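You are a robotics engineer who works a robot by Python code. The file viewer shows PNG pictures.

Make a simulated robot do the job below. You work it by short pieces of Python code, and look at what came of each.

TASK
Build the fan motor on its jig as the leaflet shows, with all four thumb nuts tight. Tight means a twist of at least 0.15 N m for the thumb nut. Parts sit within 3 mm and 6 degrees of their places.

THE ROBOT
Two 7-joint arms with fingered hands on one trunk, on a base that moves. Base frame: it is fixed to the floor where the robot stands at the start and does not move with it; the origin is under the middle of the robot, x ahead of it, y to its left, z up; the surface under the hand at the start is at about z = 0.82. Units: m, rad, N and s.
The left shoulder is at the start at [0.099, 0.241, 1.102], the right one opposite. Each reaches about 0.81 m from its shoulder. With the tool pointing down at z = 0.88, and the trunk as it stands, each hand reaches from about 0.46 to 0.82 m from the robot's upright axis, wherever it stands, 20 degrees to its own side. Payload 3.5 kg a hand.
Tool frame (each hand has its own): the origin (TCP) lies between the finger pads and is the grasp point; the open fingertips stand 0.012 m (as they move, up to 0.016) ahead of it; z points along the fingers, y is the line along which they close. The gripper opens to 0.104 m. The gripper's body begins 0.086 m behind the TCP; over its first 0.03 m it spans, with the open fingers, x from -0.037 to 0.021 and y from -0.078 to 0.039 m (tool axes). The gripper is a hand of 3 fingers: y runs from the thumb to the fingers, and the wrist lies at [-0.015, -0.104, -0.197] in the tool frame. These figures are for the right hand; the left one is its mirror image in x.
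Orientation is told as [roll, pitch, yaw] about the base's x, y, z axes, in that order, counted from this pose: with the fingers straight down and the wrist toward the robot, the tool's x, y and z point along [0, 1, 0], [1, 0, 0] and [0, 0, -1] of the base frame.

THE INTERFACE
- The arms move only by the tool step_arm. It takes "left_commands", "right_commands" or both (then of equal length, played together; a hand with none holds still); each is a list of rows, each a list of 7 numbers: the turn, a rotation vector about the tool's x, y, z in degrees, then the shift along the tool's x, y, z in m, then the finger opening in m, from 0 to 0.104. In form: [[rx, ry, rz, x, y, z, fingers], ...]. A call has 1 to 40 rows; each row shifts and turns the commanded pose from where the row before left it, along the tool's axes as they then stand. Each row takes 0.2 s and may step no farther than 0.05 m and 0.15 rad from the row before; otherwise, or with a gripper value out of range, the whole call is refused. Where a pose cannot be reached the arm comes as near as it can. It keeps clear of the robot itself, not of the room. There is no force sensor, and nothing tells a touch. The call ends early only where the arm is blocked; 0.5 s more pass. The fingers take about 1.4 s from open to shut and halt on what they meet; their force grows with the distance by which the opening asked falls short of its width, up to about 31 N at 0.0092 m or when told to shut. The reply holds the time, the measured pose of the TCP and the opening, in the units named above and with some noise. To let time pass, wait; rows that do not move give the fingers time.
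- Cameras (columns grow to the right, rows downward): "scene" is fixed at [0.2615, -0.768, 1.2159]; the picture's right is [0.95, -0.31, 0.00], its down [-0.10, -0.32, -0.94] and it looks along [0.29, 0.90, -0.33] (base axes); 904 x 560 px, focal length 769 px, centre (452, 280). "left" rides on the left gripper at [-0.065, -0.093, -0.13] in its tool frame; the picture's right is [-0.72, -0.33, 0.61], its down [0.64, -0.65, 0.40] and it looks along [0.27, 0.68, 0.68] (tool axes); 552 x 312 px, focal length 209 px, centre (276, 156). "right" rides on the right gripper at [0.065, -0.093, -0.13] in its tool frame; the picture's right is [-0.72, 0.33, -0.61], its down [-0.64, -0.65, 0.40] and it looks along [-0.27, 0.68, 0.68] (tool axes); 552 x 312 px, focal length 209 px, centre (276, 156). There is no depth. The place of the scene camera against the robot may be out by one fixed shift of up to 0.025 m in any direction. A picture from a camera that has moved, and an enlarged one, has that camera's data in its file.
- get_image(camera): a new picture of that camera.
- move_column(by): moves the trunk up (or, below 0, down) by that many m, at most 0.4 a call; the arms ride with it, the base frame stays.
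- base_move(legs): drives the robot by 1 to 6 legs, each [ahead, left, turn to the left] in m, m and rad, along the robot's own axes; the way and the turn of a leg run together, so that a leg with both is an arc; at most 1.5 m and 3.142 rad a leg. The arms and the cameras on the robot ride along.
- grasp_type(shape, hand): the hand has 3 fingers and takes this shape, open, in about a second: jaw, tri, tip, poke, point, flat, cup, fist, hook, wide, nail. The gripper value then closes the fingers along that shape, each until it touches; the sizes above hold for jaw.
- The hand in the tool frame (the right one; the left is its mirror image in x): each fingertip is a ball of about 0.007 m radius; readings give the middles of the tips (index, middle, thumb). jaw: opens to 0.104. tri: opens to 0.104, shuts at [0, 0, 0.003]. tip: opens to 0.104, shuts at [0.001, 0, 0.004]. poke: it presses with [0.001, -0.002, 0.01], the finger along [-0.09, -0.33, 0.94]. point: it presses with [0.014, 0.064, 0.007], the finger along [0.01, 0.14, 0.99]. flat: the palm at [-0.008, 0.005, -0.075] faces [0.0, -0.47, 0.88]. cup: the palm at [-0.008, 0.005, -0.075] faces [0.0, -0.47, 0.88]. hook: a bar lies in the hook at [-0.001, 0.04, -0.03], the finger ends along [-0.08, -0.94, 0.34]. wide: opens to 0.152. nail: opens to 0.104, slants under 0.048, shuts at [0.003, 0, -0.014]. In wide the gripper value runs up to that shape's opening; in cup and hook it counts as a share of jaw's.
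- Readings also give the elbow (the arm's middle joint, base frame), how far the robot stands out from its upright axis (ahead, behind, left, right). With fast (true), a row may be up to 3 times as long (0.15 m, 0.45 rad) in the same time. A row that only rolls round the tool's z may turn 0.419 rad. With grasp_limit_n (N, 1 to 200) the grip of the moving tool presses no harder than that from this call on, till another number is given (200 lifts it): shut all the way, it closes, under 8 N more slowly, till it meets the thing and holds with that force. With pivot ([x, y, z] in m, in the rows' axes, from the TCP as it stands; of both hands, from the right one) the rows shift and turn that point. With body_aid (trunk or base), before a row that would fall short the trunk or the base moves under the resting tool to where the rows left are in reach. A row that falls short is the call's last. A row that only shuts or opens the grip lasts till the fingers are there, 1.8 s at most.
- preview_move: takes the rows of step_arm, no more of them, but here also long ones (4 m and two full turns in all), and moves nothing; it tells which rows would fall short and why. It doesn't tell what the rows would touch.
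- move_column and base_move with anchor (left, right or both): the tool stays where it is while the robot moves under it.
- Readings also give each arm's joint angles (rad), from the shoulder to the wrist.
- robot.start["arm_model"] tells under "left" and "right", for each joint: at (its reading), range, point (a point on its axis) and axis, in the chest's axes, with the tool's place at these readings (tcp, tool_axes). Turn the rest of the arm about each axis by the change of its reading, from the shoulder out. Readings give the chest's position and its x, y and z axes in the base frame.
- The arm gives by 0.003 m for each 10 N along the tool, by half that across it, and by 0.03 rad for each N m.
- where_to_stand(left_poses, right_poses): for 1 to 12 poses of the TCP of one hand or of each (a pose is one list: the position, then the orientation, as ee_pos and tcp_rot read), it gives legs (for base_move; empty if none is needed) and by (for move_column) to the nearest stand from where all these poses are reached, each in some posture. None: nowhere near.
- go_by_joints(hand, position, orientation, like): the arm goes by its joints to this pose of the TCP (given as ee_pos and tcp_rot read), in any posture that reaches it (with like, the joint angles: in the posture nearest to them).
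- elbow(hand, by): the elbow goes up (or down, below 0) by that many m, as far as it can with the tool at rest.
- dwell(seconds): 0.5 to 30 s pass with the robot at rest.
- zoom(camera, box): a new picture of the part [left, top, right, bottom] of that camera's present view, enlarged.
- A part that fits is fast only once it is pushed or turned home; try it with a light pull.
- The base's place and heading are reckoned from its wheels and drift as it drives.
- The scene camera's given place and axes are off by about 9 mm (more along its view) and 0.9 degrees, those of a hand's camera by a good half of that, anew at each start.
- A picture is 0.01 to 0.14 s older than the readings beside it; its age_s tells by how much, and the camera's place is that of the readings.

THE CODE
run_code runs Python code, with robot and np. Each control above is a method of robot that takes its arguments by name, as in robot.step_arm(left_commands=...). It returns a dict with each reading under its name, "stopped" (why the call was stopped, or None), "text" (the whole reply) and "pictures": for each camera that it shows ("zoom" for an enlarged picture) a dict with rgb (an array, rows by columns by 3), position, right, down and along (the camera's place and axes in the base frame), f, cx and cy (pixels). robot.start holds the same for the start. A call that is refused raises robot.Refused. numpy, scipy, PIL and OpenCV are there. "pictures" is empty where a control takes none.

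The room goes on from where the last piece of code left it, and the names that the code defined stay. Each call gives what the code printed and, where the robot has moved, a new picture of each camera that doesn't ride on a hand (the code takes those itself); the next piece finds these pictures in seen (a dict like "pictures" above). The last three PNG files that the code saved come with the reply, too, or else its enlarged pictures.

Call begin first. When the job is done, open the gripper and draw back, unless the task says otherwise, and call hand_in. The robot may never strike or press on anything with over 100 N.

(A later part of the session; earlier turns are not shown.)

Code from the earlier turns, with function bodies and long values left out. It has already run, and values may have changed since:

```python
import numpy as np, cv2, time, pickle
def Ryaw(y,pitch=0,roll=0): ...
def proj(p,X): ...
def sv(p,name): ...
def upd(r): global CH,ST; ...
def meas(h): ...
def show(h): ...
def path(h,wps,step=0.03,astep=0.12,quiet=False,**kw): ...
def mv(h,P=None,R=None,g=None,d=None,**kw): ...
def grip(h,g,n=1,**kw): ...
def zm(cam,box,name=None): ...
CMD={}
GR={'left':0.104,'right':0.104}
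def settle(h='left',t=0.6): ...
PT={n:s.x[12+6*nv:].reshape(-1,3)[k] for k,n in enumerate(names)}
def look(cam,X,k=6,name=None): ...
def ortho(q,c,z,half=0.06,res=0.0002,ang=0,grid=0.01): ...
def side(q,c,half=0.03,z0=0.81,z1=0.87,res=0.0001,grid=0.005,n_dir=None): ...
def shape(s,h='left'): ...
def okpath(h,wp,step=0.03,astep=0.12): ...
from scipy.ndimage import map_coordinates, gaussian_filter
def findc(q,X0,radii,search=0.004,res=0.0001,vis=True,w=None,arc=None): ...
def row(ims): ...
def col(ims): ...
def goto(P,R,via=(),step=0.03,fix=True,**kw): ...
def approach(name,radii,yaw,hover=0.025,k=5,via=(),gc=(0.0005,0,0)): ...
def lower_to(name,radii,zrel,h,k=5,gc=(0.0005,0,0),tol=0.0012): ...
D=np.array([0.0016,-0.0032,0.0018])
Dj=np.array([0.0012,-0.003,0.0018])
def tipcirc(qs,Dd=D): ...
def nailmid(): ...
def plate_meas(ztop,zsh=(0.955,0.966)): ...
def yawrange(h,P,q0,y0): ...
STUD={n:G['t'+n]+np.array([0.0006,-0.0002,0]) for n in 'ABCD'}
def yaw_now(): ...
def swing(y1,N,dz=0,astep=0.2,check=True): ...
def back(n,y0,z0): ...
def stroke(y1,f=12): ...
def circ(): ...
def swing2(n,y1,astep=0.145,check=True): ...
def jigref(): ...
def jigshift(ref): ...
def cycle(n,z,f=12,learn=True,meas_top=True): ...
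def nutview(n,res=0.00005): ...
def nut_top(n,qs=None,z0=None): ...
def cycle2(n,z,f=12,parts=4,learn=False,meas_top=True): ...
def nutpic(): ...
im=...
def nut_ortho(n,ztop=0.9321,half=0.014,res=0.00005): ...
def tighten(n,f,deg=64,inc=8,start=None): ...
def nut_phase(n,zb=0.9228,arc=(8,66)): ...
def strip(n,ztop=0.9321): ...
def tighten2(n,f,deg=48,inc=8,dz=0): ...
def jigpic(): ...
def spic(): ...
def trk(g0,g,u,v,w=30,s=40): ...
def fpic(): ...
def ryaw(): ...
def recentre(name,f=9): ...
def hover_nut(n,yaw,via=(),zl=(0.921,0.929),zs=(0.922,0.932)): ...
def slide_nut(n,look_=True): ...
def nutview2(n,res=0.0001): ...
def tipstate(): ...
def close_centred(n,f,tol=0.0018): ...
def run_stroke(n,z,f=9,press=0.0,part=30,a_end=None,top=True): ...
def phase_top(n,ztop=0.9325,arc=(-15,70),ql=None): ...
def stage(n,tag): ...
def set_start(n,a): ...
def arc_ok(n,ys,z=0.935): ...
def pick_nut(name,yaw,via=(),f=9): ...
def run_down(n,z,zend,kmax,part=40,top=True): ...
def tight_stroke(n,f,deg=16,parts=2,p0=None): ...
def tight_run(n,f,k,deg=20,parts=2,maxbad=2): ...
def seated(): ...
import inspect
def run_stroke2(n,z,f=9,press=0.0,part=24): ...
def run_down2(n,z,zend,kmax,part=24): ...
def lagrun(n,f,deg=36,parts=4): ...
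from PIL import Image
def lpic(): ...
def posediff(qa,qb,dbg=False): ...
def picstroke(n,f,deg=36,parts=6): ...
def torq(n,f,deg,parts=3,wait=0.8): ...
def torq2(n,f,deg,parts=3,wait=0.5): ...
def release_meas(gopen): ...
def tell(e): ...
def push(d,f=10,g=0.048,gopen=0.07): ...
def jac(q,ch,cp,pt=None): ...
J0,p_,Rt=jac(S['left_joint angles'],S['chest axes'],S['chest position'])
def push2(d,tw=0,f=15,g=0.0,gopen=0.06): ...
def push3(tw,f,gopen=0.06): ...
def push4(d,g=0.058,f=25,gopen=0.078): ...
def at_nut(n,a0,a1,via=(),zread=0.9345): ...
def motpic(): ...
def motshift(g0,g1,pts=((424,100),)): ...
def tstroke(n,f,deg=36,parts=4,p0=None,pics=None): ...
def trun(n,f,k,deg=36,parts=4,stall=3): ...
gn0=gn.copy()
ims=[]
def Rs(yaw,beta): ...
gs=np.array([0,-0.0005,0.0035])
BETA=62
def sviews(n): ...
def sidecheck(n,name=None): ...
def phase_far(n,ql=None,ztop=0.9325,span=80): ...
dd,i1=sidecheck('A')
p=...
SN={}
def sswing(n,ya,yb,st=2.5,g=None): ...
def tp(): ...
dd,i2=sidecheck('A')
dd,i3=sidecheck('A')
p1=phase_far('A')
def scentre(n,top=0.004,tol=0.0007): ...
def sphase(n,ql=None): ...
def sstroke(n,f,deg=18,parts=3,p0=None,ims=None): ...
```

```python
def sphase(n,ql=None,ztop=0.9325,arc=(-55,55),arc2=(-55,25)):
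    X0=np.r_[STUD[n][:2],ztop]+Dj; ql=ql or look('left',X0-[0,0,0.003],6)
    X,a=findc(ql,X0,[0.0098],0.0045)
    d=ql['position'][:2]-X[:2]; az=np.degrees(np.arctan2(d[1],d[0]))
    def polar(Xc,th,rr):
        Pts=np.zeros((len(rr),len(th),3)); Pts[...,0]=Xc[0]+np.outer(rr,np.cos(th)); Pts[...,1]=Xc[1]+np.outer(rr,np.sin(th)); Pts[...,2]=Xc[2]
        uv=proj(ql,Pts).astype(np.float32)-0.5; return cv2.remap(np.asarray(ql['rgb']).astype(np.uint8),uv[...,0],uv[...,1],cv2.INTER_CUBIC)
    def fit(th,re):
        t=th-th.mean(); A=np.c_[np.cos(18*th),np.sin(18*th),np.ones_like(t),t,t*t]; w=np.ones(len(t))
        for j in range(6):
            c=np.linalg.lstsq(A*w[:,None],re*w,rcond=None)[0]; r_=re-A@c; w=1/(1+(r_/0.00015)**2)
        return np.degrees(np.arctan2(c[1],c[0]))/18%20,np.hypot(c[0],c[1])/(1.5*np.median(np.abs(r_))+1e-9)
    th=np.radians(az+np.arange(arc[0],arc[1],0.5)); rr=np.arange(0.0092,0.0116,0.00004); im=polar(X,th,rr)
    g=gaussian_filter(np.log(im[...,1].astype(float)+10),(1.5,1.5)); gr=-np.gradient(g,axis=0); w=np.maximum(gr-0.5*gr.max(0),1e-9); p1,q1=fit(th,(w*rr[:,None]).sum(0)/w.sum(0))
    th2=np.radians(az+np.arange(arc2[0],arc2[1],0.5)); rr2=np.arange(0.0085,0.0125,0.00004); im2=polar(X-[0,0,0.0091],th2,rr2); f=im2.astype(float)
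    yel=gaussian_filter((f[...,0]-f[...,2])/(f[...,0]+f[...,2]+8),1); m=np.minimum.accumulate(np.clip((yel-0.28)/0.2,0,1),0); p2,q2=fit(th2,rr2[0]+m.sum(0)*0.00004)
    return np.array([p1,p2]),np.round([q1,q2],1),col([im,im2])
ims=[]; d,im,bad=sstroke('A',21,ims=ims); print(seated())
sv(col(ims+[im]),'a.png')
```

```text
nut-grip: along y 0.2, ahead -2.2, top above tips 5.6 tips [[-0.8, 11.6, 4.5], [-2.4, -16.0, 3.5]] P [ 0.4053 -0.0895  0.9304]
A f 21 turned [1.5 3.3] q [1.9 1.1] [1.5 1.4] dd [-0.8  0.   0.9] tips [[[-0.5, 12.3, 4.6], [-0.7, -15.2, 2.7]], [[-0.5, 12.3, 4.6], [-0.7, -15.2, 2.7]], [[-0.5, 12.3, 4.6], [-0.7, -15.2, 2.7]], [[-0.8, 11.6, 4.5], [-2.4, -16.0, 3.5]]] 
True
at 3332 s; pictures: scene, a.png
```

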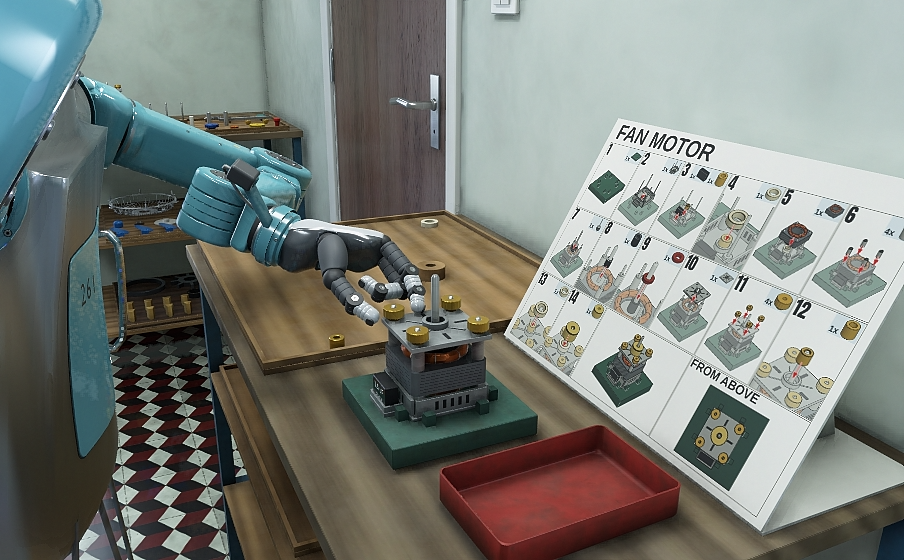

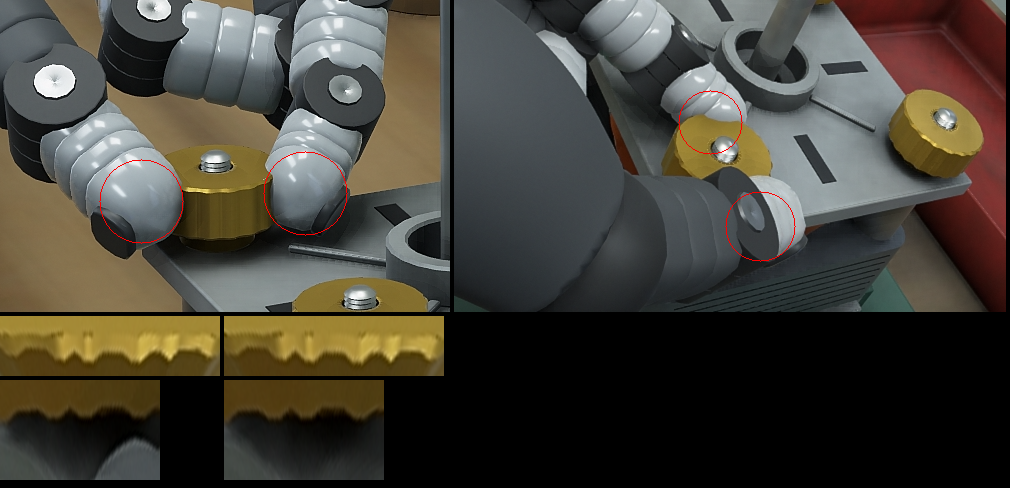

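```python
ims=[]; st_=[]
for f in (21,26,26,26):
    d,im,bad=sstroke('A',f,deg=24,parts=3,ims=ims); st_.append(im)
    if bad or not seated(): print('stop',seated()); break
sv(col(ims[-2:]+[row(st_[:2])]+([row(st_[2:])] if len(st_)>2 else [])),'a.png')
```

```text
nut-grip: along y -1.8, ahead 5.1, top above tips 3.4 tips [[-1.7, 10.2, 4.2], [0.1, -17.5, 2.7]] P [ 0.4074 -0.0836  0.9326]
A f 21 turned [2.6 3.4] q [1.7 0.8] [1.7 0.8] dd [ 4.8  0.9 -0.1] tips [[[-1.0, 11.3, 4.5], [0.5, -16.7, 3.1]], [[-1.0, 11.3, 4.5], [-1.3, -18.0, 3.4]], [[-1.0, 11.3, 4.5], [0.7, -17.7, 2.7]], [[-1.7, 10.2, 4.2], [0.1, -17.5, 2.7]]] 
nut-grip: along y -4.4, ahead -6.0, top above tips 1.7 tips [[-0.4, 7.3, 3.1], [-1.7, -8.6, 3.3]] P [ 0.4032 -0.0927  0.9342]
A f 26 turned [ 0.3 -0. ] q [1.6 0.9] [1.5 1.5] dd [ 1.1 -1.6 -0.5] tips [[[-0.3, 12.5, 3.6], [0.3, -15.2, 2.9]], [[-0.4, 7.3, 3.1], [-1.7, -8.6, 3.3]]] CUT
stop True
at 3353 s; pictures: scene, a.png
```

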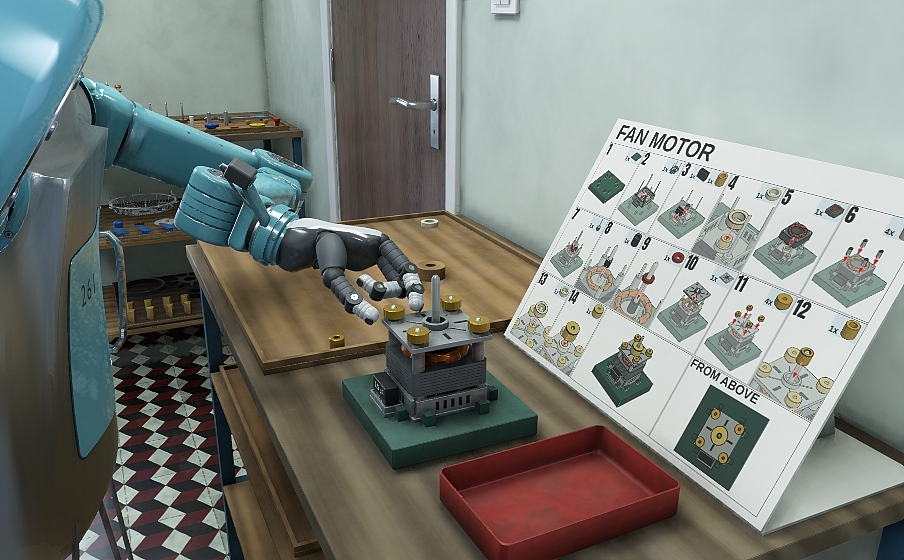

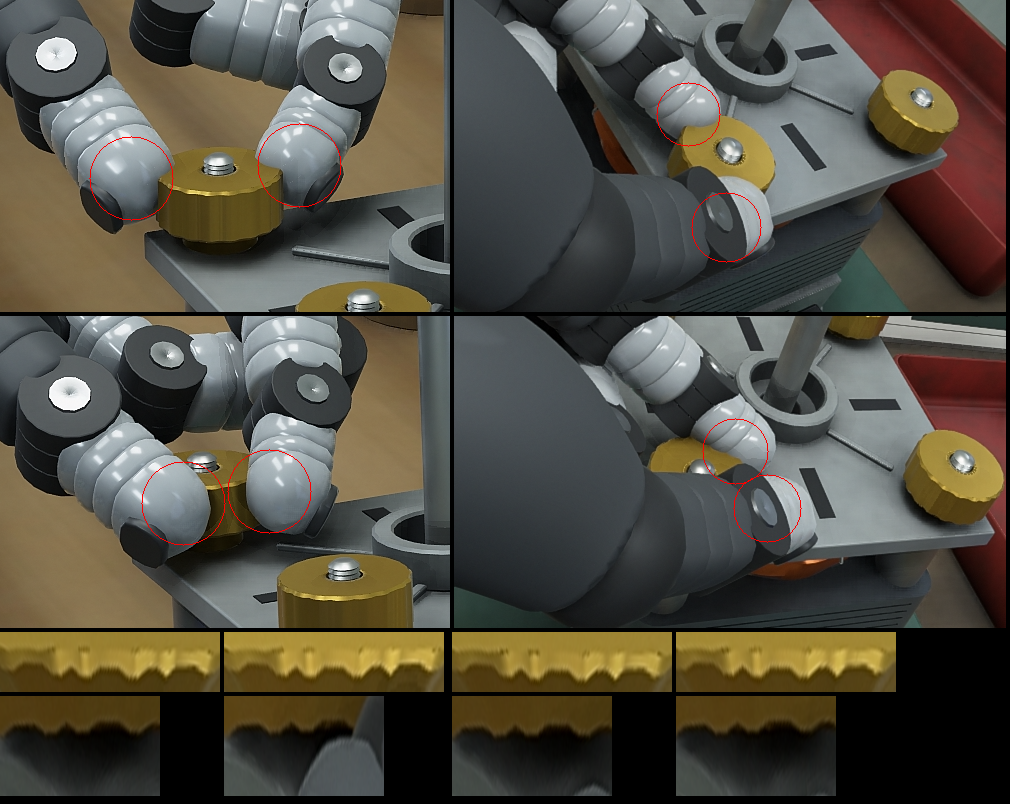

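```python
mv('left',d=[0,0,0.07],quiet=True,step=0.01)
goto(np.array([0.38,0.10,1.03]),Ryaw(10),via=[(np.array([0.40,-0.03,1.04]),Rs(10,30))],fix=False)
shape('tri'); grip('left',0.056)
Image.fromarray(np.asarray(zm('scene',[330,265,550,475])['rgb']).astype(np.uint8)).save('b.png')
for y in (-60,-40,0,30):
    Pt=PT['cap']+D
    print(y,okpath('left',[(Pt+[0,-0.2,0.15],Ryaw(y)),(Pt+[0,0,0.06],Ryaw(y)),(Pt+[0,0,-0.02],Ryaw(y))],0.03,0.12)[0])
```

```text
l p [0.382  0.0986 1.0336] rpy [0.2 0.2 9.3] w 0.0366 err mm [ 2.  -1.4  3.6] deg [ 0.14  0.2  -0.72] t 3358.1
NO: left hand would fall short: row 3, 4, 5, 7 (row 3: joint 4 at its end (1 is at the shoulder); short by 0.006 m and 0.035 rad; another posture of the arm reaches the last pose; with body_aid the robot looks for a place from which the rows are in reach)
-60 False
NO: left hand would fall short: row 3, 4, 5, 6, 7, 8, 9, 10, 11, 12, 13, 14, 15, 16, 17, 18, 19 (row 3: joint 4 at its end (1 is at the shoulder); short by 0.028 m and 0.105 rad; another posture of the arm reaches the last pose; with body_aid the robot looks for a place from which the rows are in reach)
-40 False
NO: left hand would fall short: row 3, 4, 5, 6, 7, 8, 9, 10, 11, 12, 13, 14, 15, 16, 17, 18, 19 (row 3: joint 4 at its end (1 is at the shoulder); short by 0.024 m and 0.017 rad; another posture of the arm reaches the last pose; with body_aid the robot looks for a place from which the rows are in reach)
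0 False
NO: left hand would fall short: row 3, 4, 5, 6, 7, 8, 9, 11 (row 3: joint 4 at its end (1 is at the shoulder); short by 0.016 m and 0.017 rad; another posture of the arm reaches the last pose; with body_aid the robot looks for a place from which the rows are in reach)
30 False
at 3361 s; pictures: scene, b.png
```

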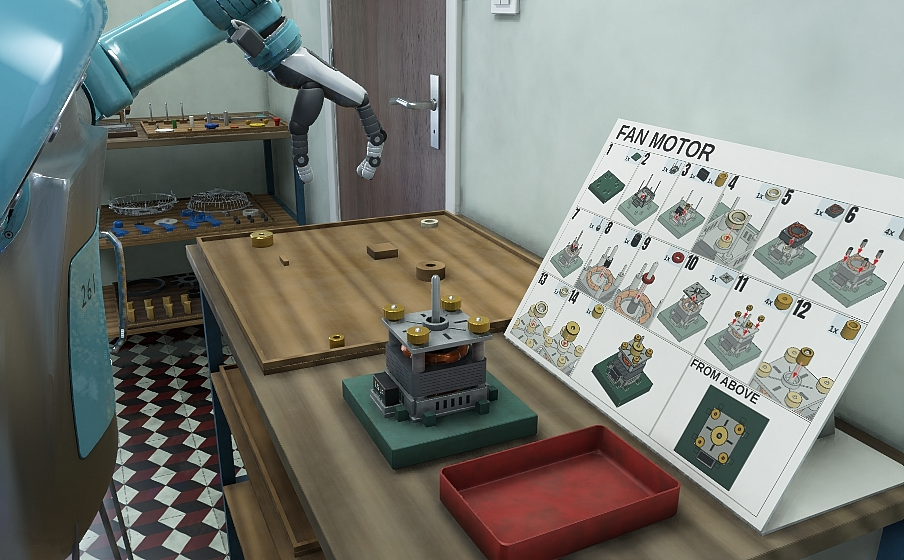

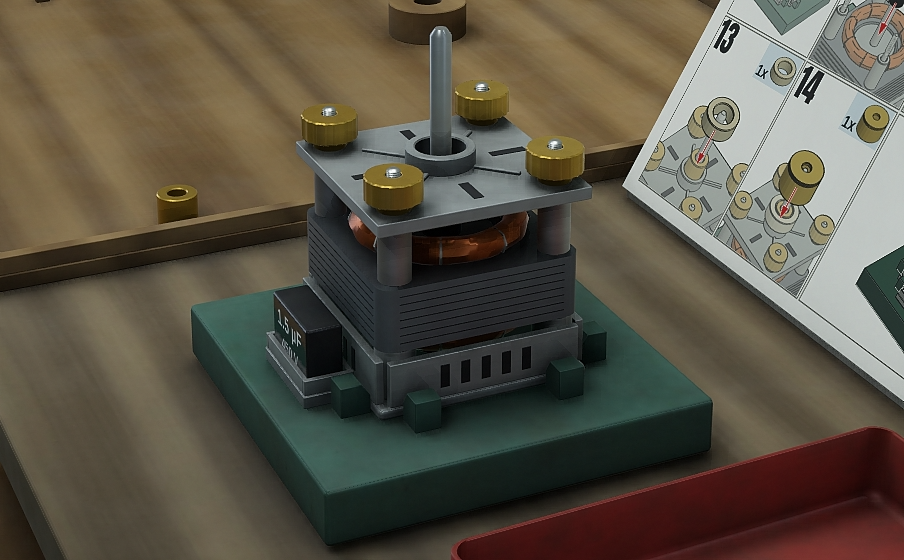

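```python
Pt=PT['cap']+D
for y in (30,0,-40,-70):
    via=[(np.array([0.48,0.15,1.0]),Ryaw(10)),(np.array([0.47,0.40,0.96]),Ryaw((10+y)/2))]
    ok=okpath('left',via+[(Pt+[0,0,0.06],Ryaw(y)),(Pt+[0,0,-0.02],Ryaw(y))],0.03,0.12)[0]; print(y,ok)
    if ok: break
a,h=approach('cap',[0.018,0.005],y,hover=0.022,k=4,via=via,gc=(0.0003,-0.001,0))
print(h); sv(row([a,lpic()['rgb']]),'a.png')
```

```text
30 True
l p [0.3191 0.512  0.9087] rpy [ 0.1 -0.3 29. ] w 0.0565 err mm [ 7.3  2.2 -0.8] deg [ 0.24 -0.19 -1.01] t 3365.5
l p [0.3106 0.5106 0.8675] rpy [ 0.2 -0.2 29.4] w 0.0565 err mm [-2.6  1.   1.2] deg [ 0.28 -0.04 -0.61] t 3368.1
part-grip mm [  2.3  -2.3 -20. ] D [ 2.7 -4.7  1.8]
0.01996759390132541
at 3369 s; pictures: scene, a.png
```

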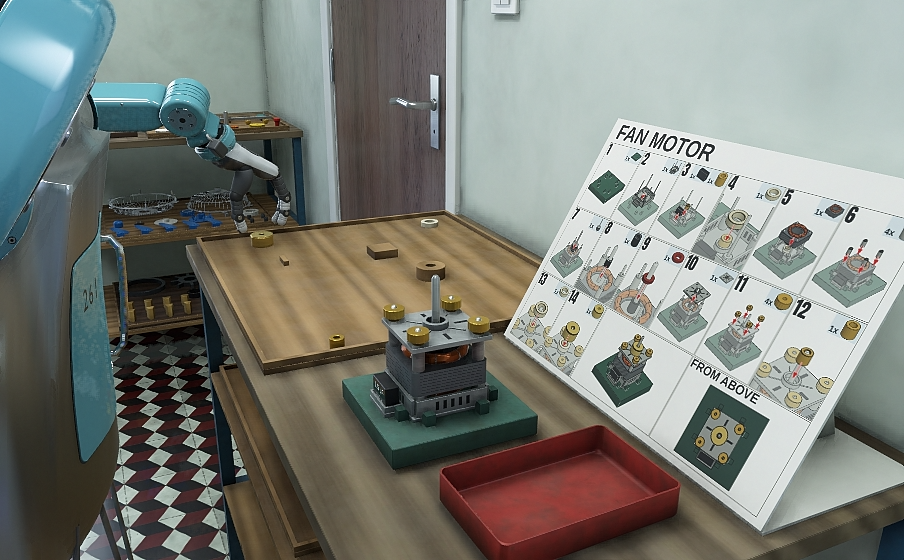

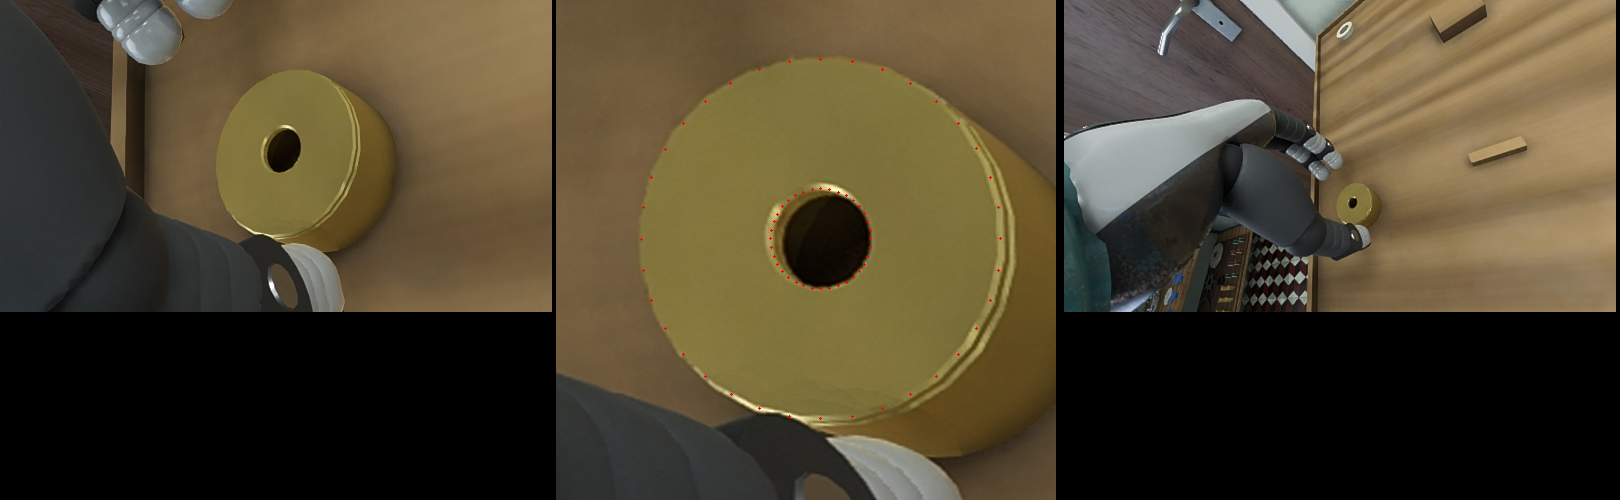

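```python
a=lower_to('cap',[0.018,0.005],0.0005,h,k=4,gc=(0.0003,-0.001,0),tol=0.001); show('left')
J,_,_=jac(ST['left_joint angles'],ST['chest axes'],ST['chest position']); print('Jz^2 here',(J[2]**2).round(3),'start',(J0[2]**2).round(3))
Pc0,Rc0=CMD['left'][0].copy(),CMD['left'][1].copy()
def handz():
    P=meas('left')[0]; q=zm('scene',[190,160,340,253]); return cv2.cvtColor(np.asarray(q['rgb']).astype(np.uint8),cv2.COLOR_RGB2GRAY)
def sliptest(f,steps,dz=0.002):
    z0=meas('left')[0][2]; grip('left',0.0,grasp_limit_n=8 if f>8 else f); grip('left',0.0,grasp_limit_n=f); settle(t=0.5); log=[]
    t=np.array(ST['left_fingertips']); print('gripped z',meas('left')[0][2],(t*1000).round(1).tolist())
    for i in range(steps):
        mv('left',d=[0,0,-dz],quiet=True); P=meas('left')[0]; t=np.array(ST['left_fingertips']); log.append((round(dz*(i+1)*1000),round((z0-P[2])*1000,1),round(t[:,2].mean()*1000,1)))
        if ST['stopped'] or z0-P[2]>0.0055: break
    print(f,'cmd, moved, tip z',log)
    settle(t=0.5); ja=np.array(ST['left_joint angles']); P=meas('left')[0]
    dtot=Pc0[2]-CMD['left'][0][2]; print('lag mm',round((dtot-(z0-P[2]))*1000,1),'dq vs start',((ja-jstart)*1000).round())
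    mv('left',d=[0,0,(dtot-(z0-P[2]))],quiet=True,step=0.004); grip('left',0.054); mv('left',Pc0,Rc0,quiet=True); settle(t=0.5)
jstart=np.array(ST['left_joint angles'])
sliptest(10,9)
sv(row([a,look('scene',PT['cap'],6)['rgb'][100:460,250:650]]),'a.png')
```

```text
at grip: part-grip mm [0.6 0.5 0. ] D [ 3.6 -5.3  1.8]
l p [0.3132 0.5072 0.8475] rpy [ 0.2 -0.2 29.4] w 0.0565 err mm [-2.3 -0.1  0.7] deg [ 0.28 -0.04 -0.61] t 3370.4
Jz^2 here [0.06  0.002 0.128 0.003 0.003 0.006 0.   ] start [0.117 0.001 0.07  0.001 0.003 0.008 0.   ]
gripped z 0.8475 [[-9.0, 19.4, 4.1], [9.9, 22.0, 3.7], [1.0, -23.8, 3.7]]
10 cmd, moved, tip z [(2, np.float64(0.2), np.float64(4.1)), (4, np.float64(0.7), np.float64(4.0)), (6, np.float64(0.2), np.float64(4.1)), (8, np.float64(0.7), np.float64(3.7)), (10, np.float64(4.7), np.float64(3.7)), (12, np.float64(6.3), np.float64(3.7))]
lag mm 5.4 dq vs start [ -5.  -6. -28.  -7. -30.  28.  19.]
at 3380 s; pictures: scene, a.png
```

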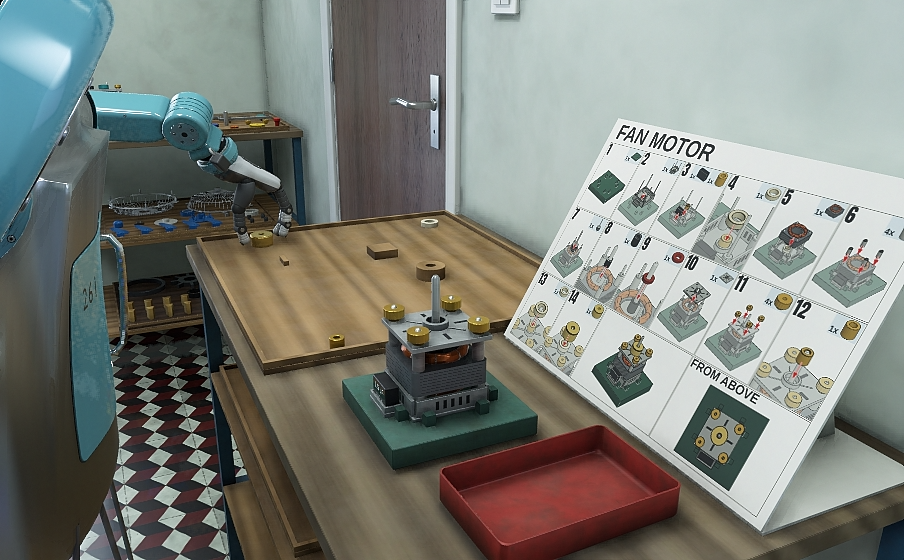

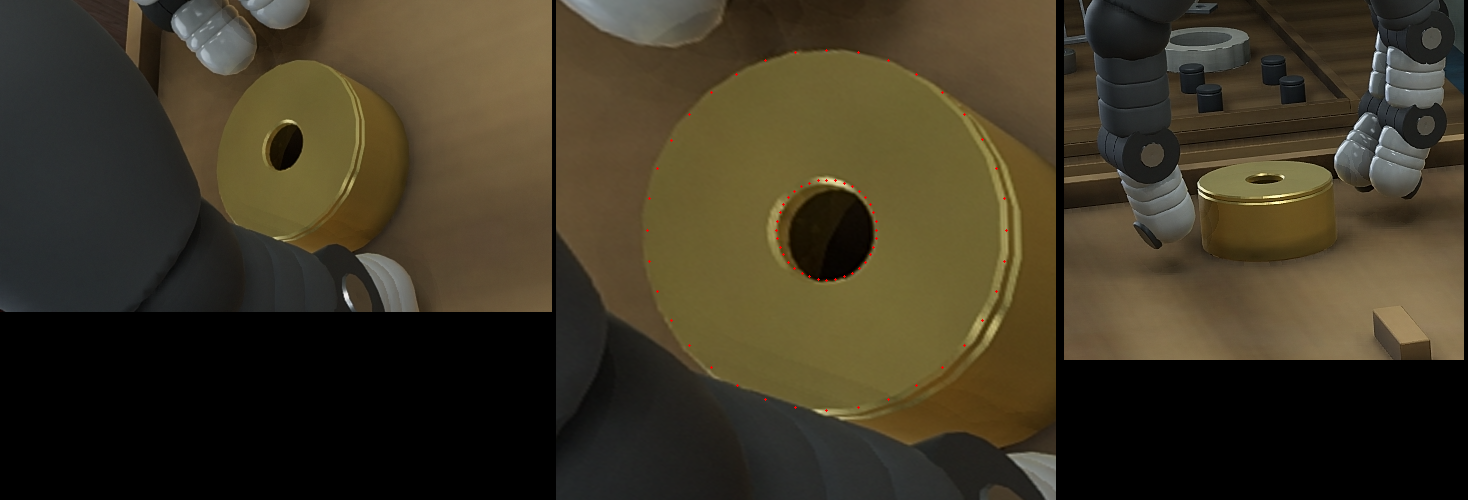

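```python
mv('left',d=[0,0,0.07],quiet=True,step=0.015); grip('left',0.029)
gn=gn0.copy()
a=at_nut('C',27,-9,via=[(np.array([0.47,0.40,0.97]),Ryaw(28)),(np.array([0.49,0.10,1.03]),Ryaw(27))])
sv(row([a,stage('C','at')]),'b.png')
print(robot.preview_move(left_commands=[[0,0,7.2,0,0,0,0.029]]*5)['text'][:200])
```

```text
l p [ 0.464  -0.1462  1.0168] rpy [ 0.2  0.1 26.4] w 0.0305 err mm [-10.4  -2.1   2.5] deg [ 0.13  0.13 -0.59] t 3388.7
l p [ 0.4741 -0.1434  0.9582] rpy [ 0.2  0.1 26.4] w 0.0305 err mm [ 1.7 -0.  -2.5] deg [ 0.13  0.13 -0.59] t 3392.2
nut-grip mm [  1.1  -2.1 -23.9] nut-X0 [ 0.8 -1.4  0. ]
l p [ 0.4765 -0.1457  0.9344] rpy [ 0.2  0.1 26.4] w 0.0305 err mm [ 3.  -0.2 -2.6] deg [ 0.13  0.13 -0.59] t 3394.6
at [ -7.3  21.4   3.8  10.3  22.2   4.1   0.3 -22.6   2.9] [ 0.4765 -0.1457  0.9344] w 0.0305 yaw -0.59
every row is in reach
left fingertips at the last pose, as now bent (base frame): [[0.496, -0.157, 0.93], [0.499, -0.14, 0.93], [0.453, -0.141, 0.931]]
at 3395 s; pictures: scene, b.png
```

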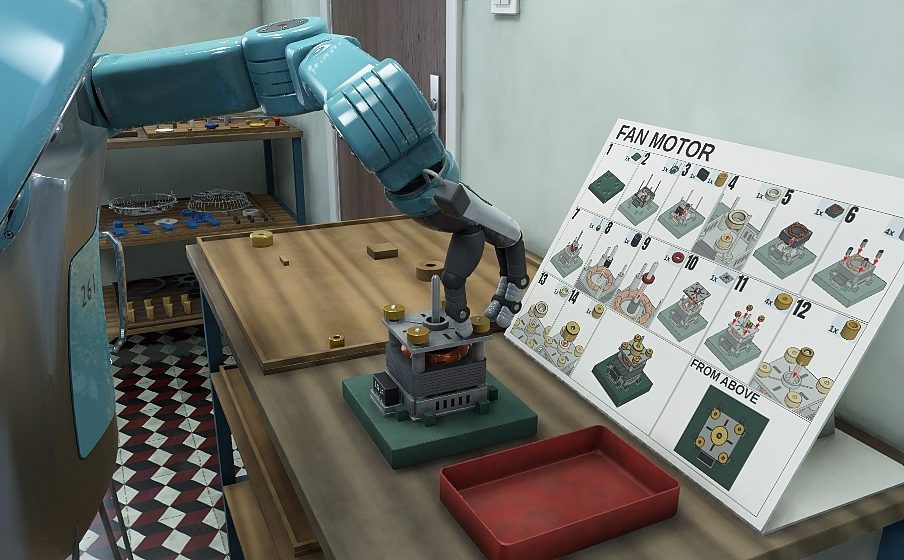

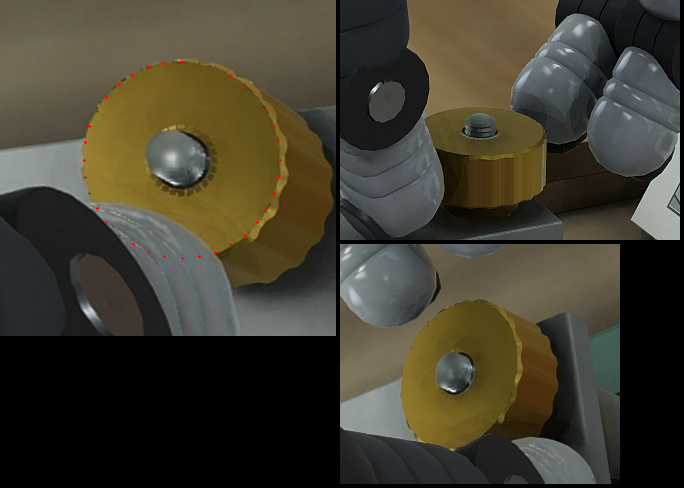

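```python
trun('C',20,10,stall=5)
```

```text
[regrip [ 1.7 -1.4]]C f 20 turned [3.1 3.4] q [4.8 4.5] c0 [ 1.1 -0.5] c1 [2.1 0.7] thumb [-2.4, -3.6, -1.8, -1.2] state [ 1.7 -1.2 25.7] z 0.9344 
[regrip [2.1 0.9]]C f 20 turned [4. 4.] q [4.  2.4] c0 [-0.7  0.5] c1 [-1.2  0.9] thumb [-2.4, -2.4, -2.4, -2.4] state [-1.6 -2.4 27.6] z 0.9331 
C f 20 turned [2.9 3.3] q [4.6 3.9] c0 [-0.7 -0.6] c1 [-0.7 -0.3] thumb [-2.4, -2.4, -1.6, -1.6] state [-0.3 -1.6 26.4] z 0.9345 
C f 20 turned [3.1 3.2] q [4.9 3.4] c0 [ 0.  -0.7] c1 [0.7 0.2] thumb [-2.2, -2.2, -2.2, -1.5] state [-0.3 -1.5 26.5] z 0.9349 
C f 20 turned [8.4 9.2] q [4.  2.3] c0 [-0.9  1.6] c1 [3.5 1.8] thumb [-1.7, -2.8, -4.5, -1.2] state [ 4.1 -1.2 24.7] z 0.9334 
C f 20 turned [4.9 4.4] q [3.  2.5] c0 [0.8 0.3] c1 [1.  0.2] thumb [-1.6, -3.1, -3.1, -3.1] state [ 2.3 -3.1 24.8] z 0.9349 
[regrip [1.6 1.4]]C f 20 turned [0.8 0.5] q [2.7 1.4] c0 [-0.8 -2.3] c1 [ 0.7 -1. ] thumb [0.1, -2.5, -2.3, -2.1] state [ 1.  -2.1 25.2] z 0.9342 
C f 20 turned [1.2 1. ] q [2.7 1.7] c0 [ 0.1 -1.8] c1 [ 1.5 -0.9] thumb [-1.1, -2.1, -3.0, -3.0] state [ 1.5 -3.  25.2] z 0.9333 
[regrip [-1.6 -0.4]]C f 20 turned [-1.  -0.4] q [4.1 1.4] c0 [-0.7  0.4] c1 [5.  1.1] thumb [-2.0, -2.6, -3.2, -0.8] state [ 8.1 -0.8 24.8] z 0.9334 CUT at 4
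[regrip [1.6 1. ]]C f 20 turned [3.  3.6] q [3.5 2. ] c0 [-0.1 -0.2] c1 [-0.2 -0.2] thumb [-2.1, -3.5, -1.9, -1.9] state [ 0.3 -1.9 23.9] z 0.9341 
sum 30.4 top [0.9321 0.0001] jig [(1, 1), (0, 0)] seated True
at 3503 s; pictures: scene, a.png
```

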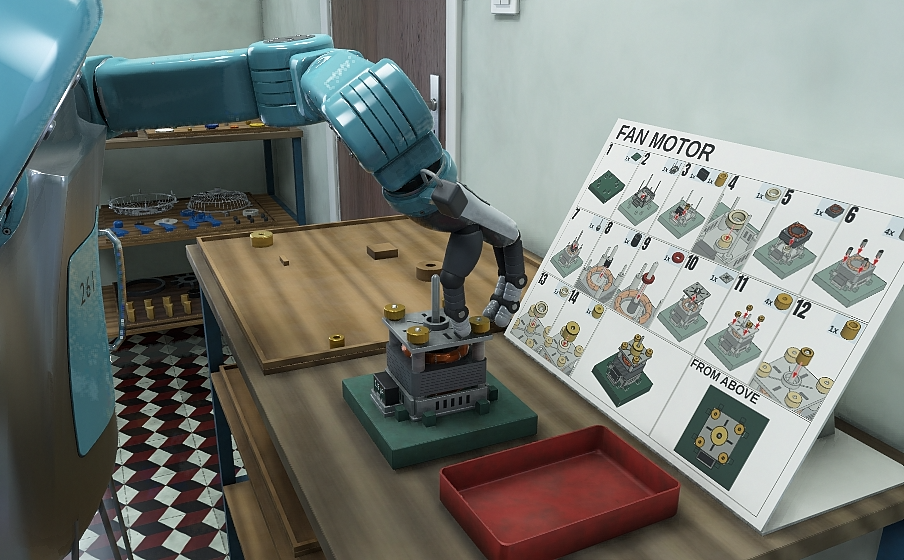

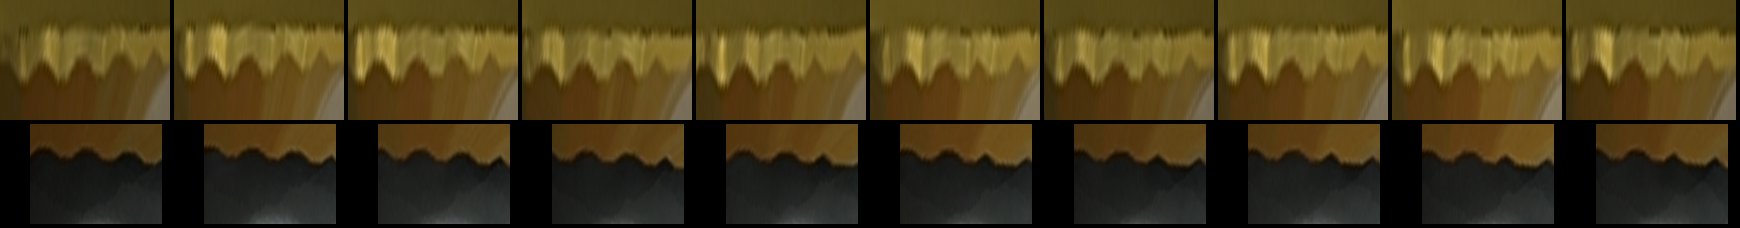

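```python
trun('C',20,12,stall=5)
```

```text
C f 20 turned [0.9 1.2] q [2.5 2. ] c0 [-0.4 -0.5] c1 [ 4.  -0.5] thumb [0.2, 0.2, -2.3, 1.0] state [ 6.5  1.  27.2] z 0.9345 CUT at 4
[regrip [-2.  -1.4]]C f 20 turned [-0.1 -0.6] q [2.7 2.4] c0 [-0.5  0.5] c1 [2.4 1. ] thumb [-1.3, -3.0, -2.8, -0.8] state [ 3.8 -0.8 24.7] z 0.9330 
[regrip [3.2 1. ]]C f 20 turned [1.4 1.6] q [3.  2.6] c0 [-0.8 -0.5] c1 [ 1.5 -0.9] thumb [0.4, -2.6, -2.6, -2.7] state [ 2.2 -2.7 26.6] z 0.9342 
C f 20 turned [0.4 0.7] q [3.1 3.7] c0 [ 0.8 -0.2] c1 [-0.2 -0.7] thumb [-0.9, -2.2, -2.0, -2.4] state [-0.9 -2.4 26.4] z 0.9344 
C f 20 turned [ 0.2 -0.2] q [3.2 2.1] c0 [-0.5  0.8] c1 [0.7 0.5] thumb [-2.3, -2.3, -2.3, -2.3] state [ 0.4 -2.3 26.6] z 0.9336 
stalled
sum 3.1 top [ 0.9319 -0.0004] jig [(1, 1), (0, 0)] seated True
at 3556 s; pictures: scene, a.png
```

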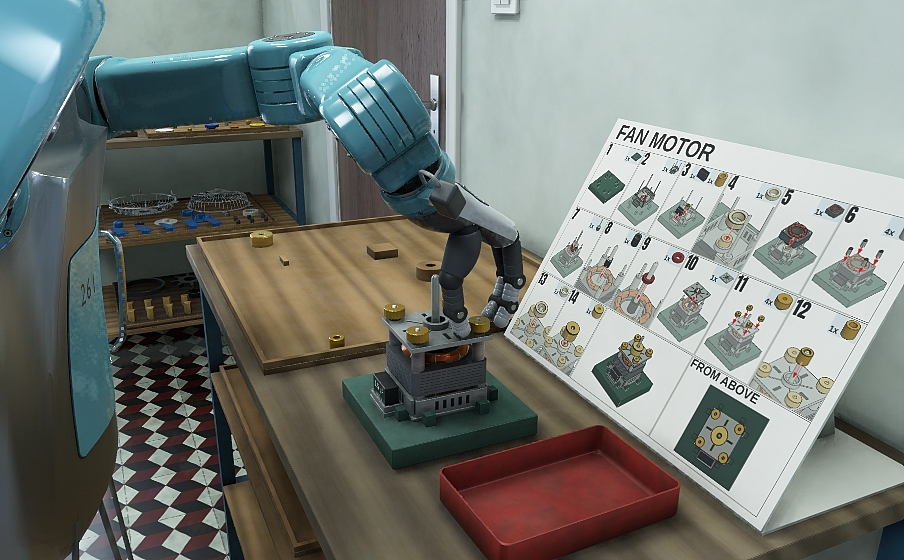

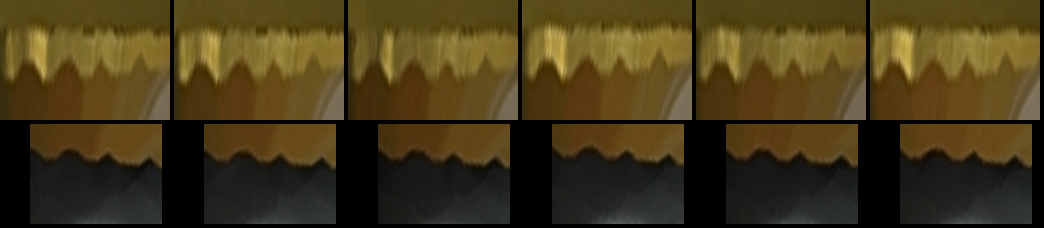

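```python
mv('left',d=[0,0,0.075],quiet=True,step=0.01)
goto(np.array([0.42,0.06,1.02]),Ryaw(15),fix=False)
def nutviews(res=0.00006):
    out=[]
    for n in 'ABCD':
        T=STUD[n]; qs=look('scene',np.r_[T[:2],0.93],6); X,a=findc(qs,np.r_[T[:2],0.9323],[0.0097],0.004)
        out.append(side(qs,X,0.012,0.912,0.94,res,None))
    return out
NV0=nutviews(); sv(row(NV0),'a.png'); TNV0=ST.get('clock')
print({n:np.round(nut_top(n,z0=0.9323)[:2],5) for n in 'ABCD'})
```

```text
l p [0.4234 0.061  1.0188] rpy [ 0.2 -0.1 14.7] w 0.0291 err mm [ 3.4  1.  -1.2] deg [ 0.18 -0.01 -0.33] t 3560.2
{'A': array([ 0.9318, -0.0001]), 'B': array([ 0.9322, -0.0009]), 'C': array([ 0.9311, -0.0006]), 'D': array([ 0.9316, -0.    ])}
at 3560 s; pictures: scene, a.png
```

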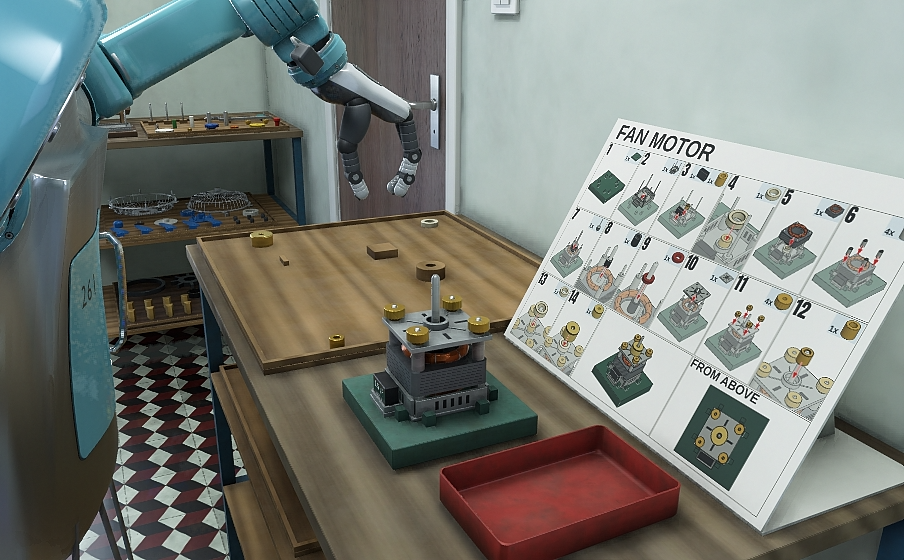

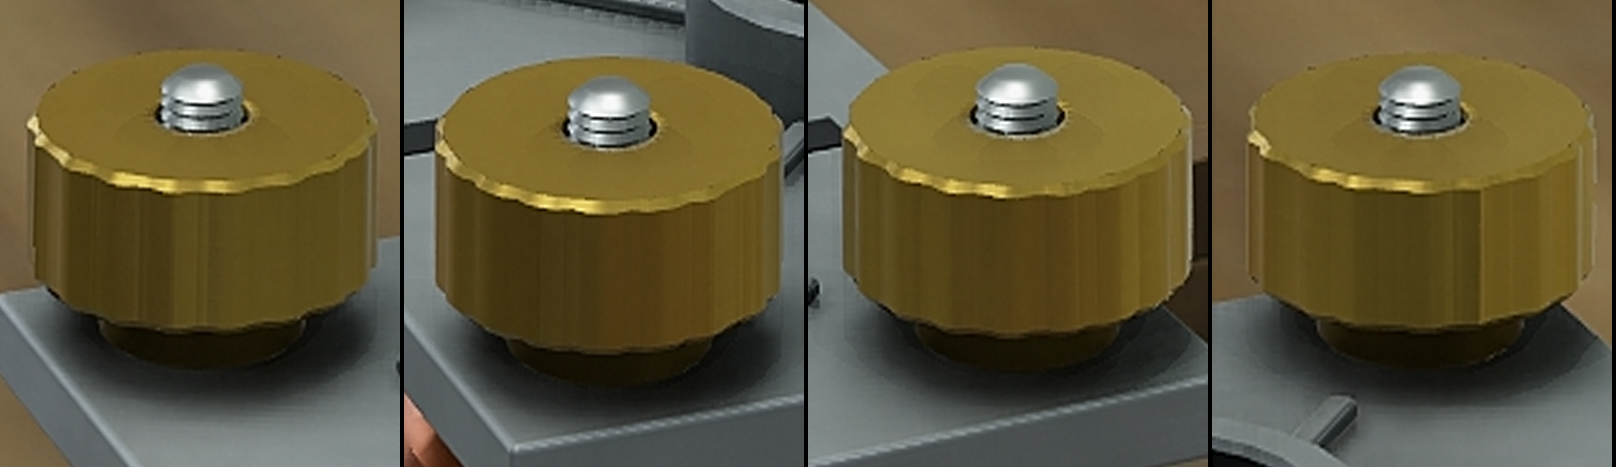

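```python
shape('tip'); grip('left',0.034)
a,h=approach('b2',[0.0087,0.0045],9,hover=0.025,k=5,via=[(np.array([0.40,0.065,0.95]),Ryaw(9))],gc=(0,-0.0005,0))
print(h)
ql=look('left',PT['b2']+D,3.5)
o=ortho(ql,PT['b2'][:2]+D[:2],0.8335+D[2],0.04,0.00016) if False else None
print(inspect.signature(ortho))
sv(col([a,row([ql['rgb'],look('scene',PT['b2']+[0,0,0.01],6)['rgb'][120:432,200:700]])]),'a.png')
```

```text
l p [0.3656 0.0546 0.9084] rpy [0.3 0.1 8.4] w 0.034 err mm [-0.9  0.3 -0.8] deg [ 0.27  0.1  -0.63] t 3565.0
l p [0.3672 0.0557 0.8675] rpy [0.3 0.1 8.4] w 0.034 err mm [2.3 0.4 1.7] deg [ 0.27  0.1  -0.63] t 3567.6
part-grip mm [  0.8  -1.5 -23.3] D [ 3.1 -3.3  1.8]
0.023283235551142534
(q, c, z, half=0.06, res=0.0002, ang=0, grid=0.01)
at 3568 s; pictures: scene, a.png
```

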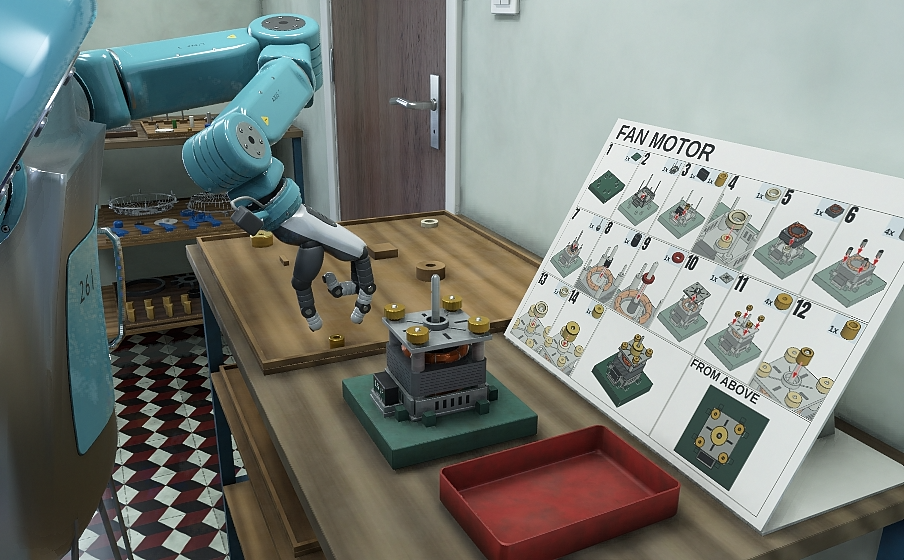

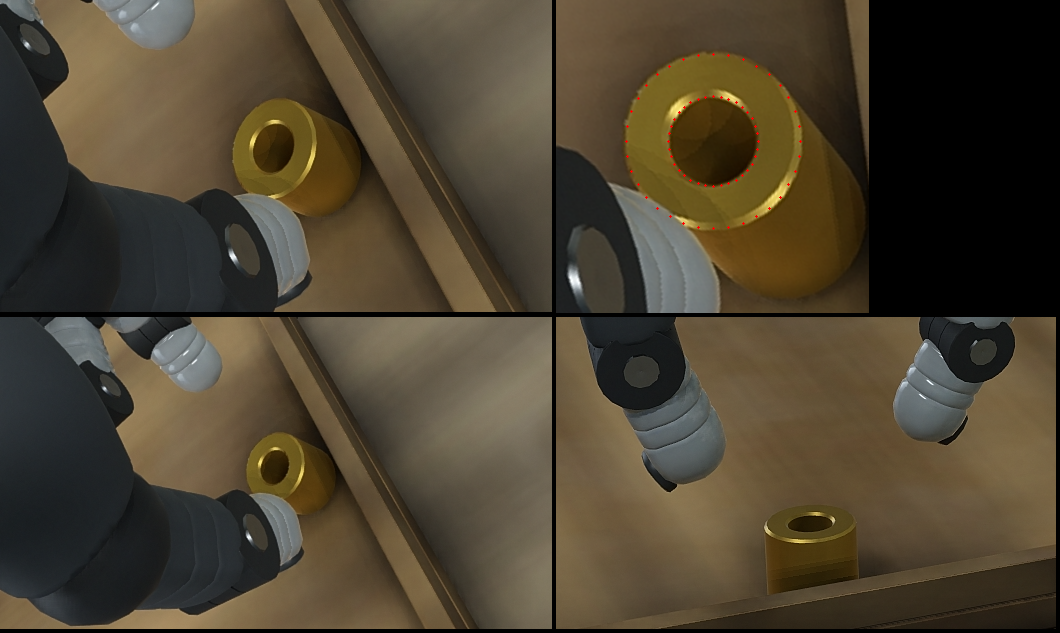

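```python
a=lower_to('b2',[0.0087,0.0045],-0.0005,h,gc=(0,-0.0005,0),tol=0.0008); show('left')
grip('left',0.0,grasp_limit_n=5); settle(t=0.5); print(tp(),ST['left_grip_width']); show('left'); zg=meas('left')[0][2]
mv('left',d=[0,0.003,0.012],step=0.004,quiet=True); settle(t=0.5); print(tp())
sv(col([a,row([look('left',PT['b2']+D+[0,0,0.01],4)['rgb'],look('scene',PT['b2']+[0,0,0.01],6)['rgb'][120:432,200:700]])]),'a.png')
```

```text
at grip: part-grip mm [-0.2 -0.6  0.6] D [ 2.1 -3.5  1.8]
l p [0.3672 0.0546 0.8436] rpy [0.3 0.1 8.4] w 0.034 err mm [1.5 0.8 1.5] deg [ 0.27  0.1  -0.63] t 3570.2
[[-0.1, 11.6, 3.4], [0.5, -15.5, 2.5]] 0.0116
l p [0.3672 0.0546 0.8437] rpy [ 0.3 -0.1  8.4] w 0.0116 err mm [1.5 0.8 1.6] deg [ 0.29 -0.01 -0.63] t 3572.4
[[-0.1, 11.6, 3.4], [0.5, -15.5, 2.5]]
at 3574 s; pictures: scene, a.png
```

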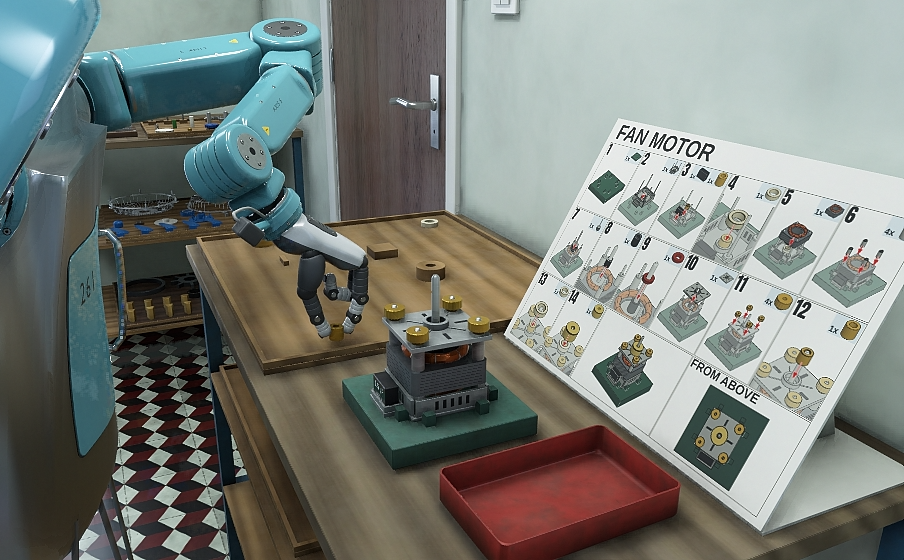

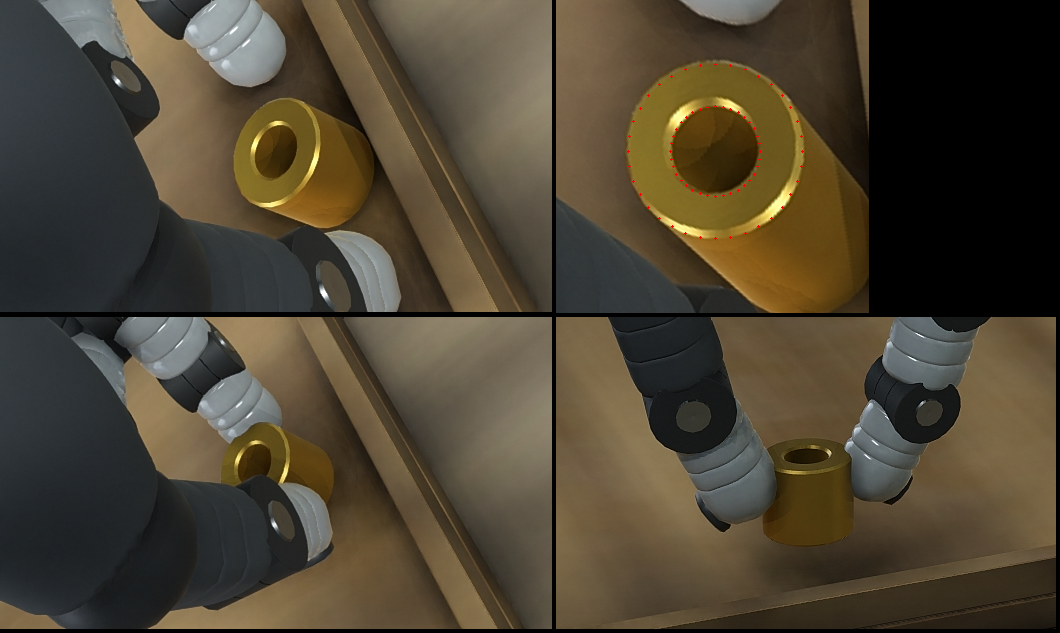

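```python
mv('left',d=[0.03,0.05,0],step=0.012,quiet=True); settle(t=0.5)
P=meas('left')[0]; mv('left',d=[0,0,zg-P[2]+0.003],step=0.003,quiet=True); settle(t=0.5)
P=meas('left')[0]; mv('left',d=[0,0,zg-P[2]-0.0005],step=0.0015,quiet=True); settle(t=0.5); show('left')
P,R=meas('left'); PT['b2']=np.r_[(P+R@np.array([0,-0.002,0])-D)[:2],0.8424]
grip('left',0.034); mv('left',d=[0,0,0.035],step=0.008,quiet=True)
shape('tri'); grip('left',0.032)
gcb2=(0.0003,-0.001,0)
a,h=approach('b2',[0.0087,0.0045],9,hover=0.02,k=5,gc=gcb2)
a2=lower_to('b2',[0.0087,0.0045],0.0003,h,gc=gcb2,tol=0.0008); show('left')
sv(col([a,a2]),'a.png')
```

```text
l p [0.396  0.1052 0.8442] rpy [ 0.3 -0.1  8.4] w 0.0115 err mm [ 0.3 -1.6  4.8] deg [ 0.29 -0.01 -0.63] t 3579.2
l p [0.3959 0.1028 0.903 ] rpy [ 0.3 -0.1  8.4] w 0.0322 err mm [ 0.8 -2.  -1.2] deg [ 0.29 -0.01 -0.63] t 3585.9
l p [0.3956 0.104  0.8623] rpy [0.3 0.1 8.4] w 0.0322 err mm [-1.2  1.6 -1.6] deg [ 0.27  0.1  -0.63] t 3588.6
part-grip mm [  1.8   1.6 -18.1] D [ 3.9 -2.4  1.8]
at grip: part-grip mm [-1.3 -1.5 -1.4] D [ 4.1 -3.9  1.8]
l p [0.3974 0.1048 0.8459] rpy [0.3 0.1 8.4] w 0.0322 err mm [-0.1  2.  -0.2] deg [ 0.27  0.1  -0.63] t 3592.0
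at 3592 s; pictures: scene, a.png
```

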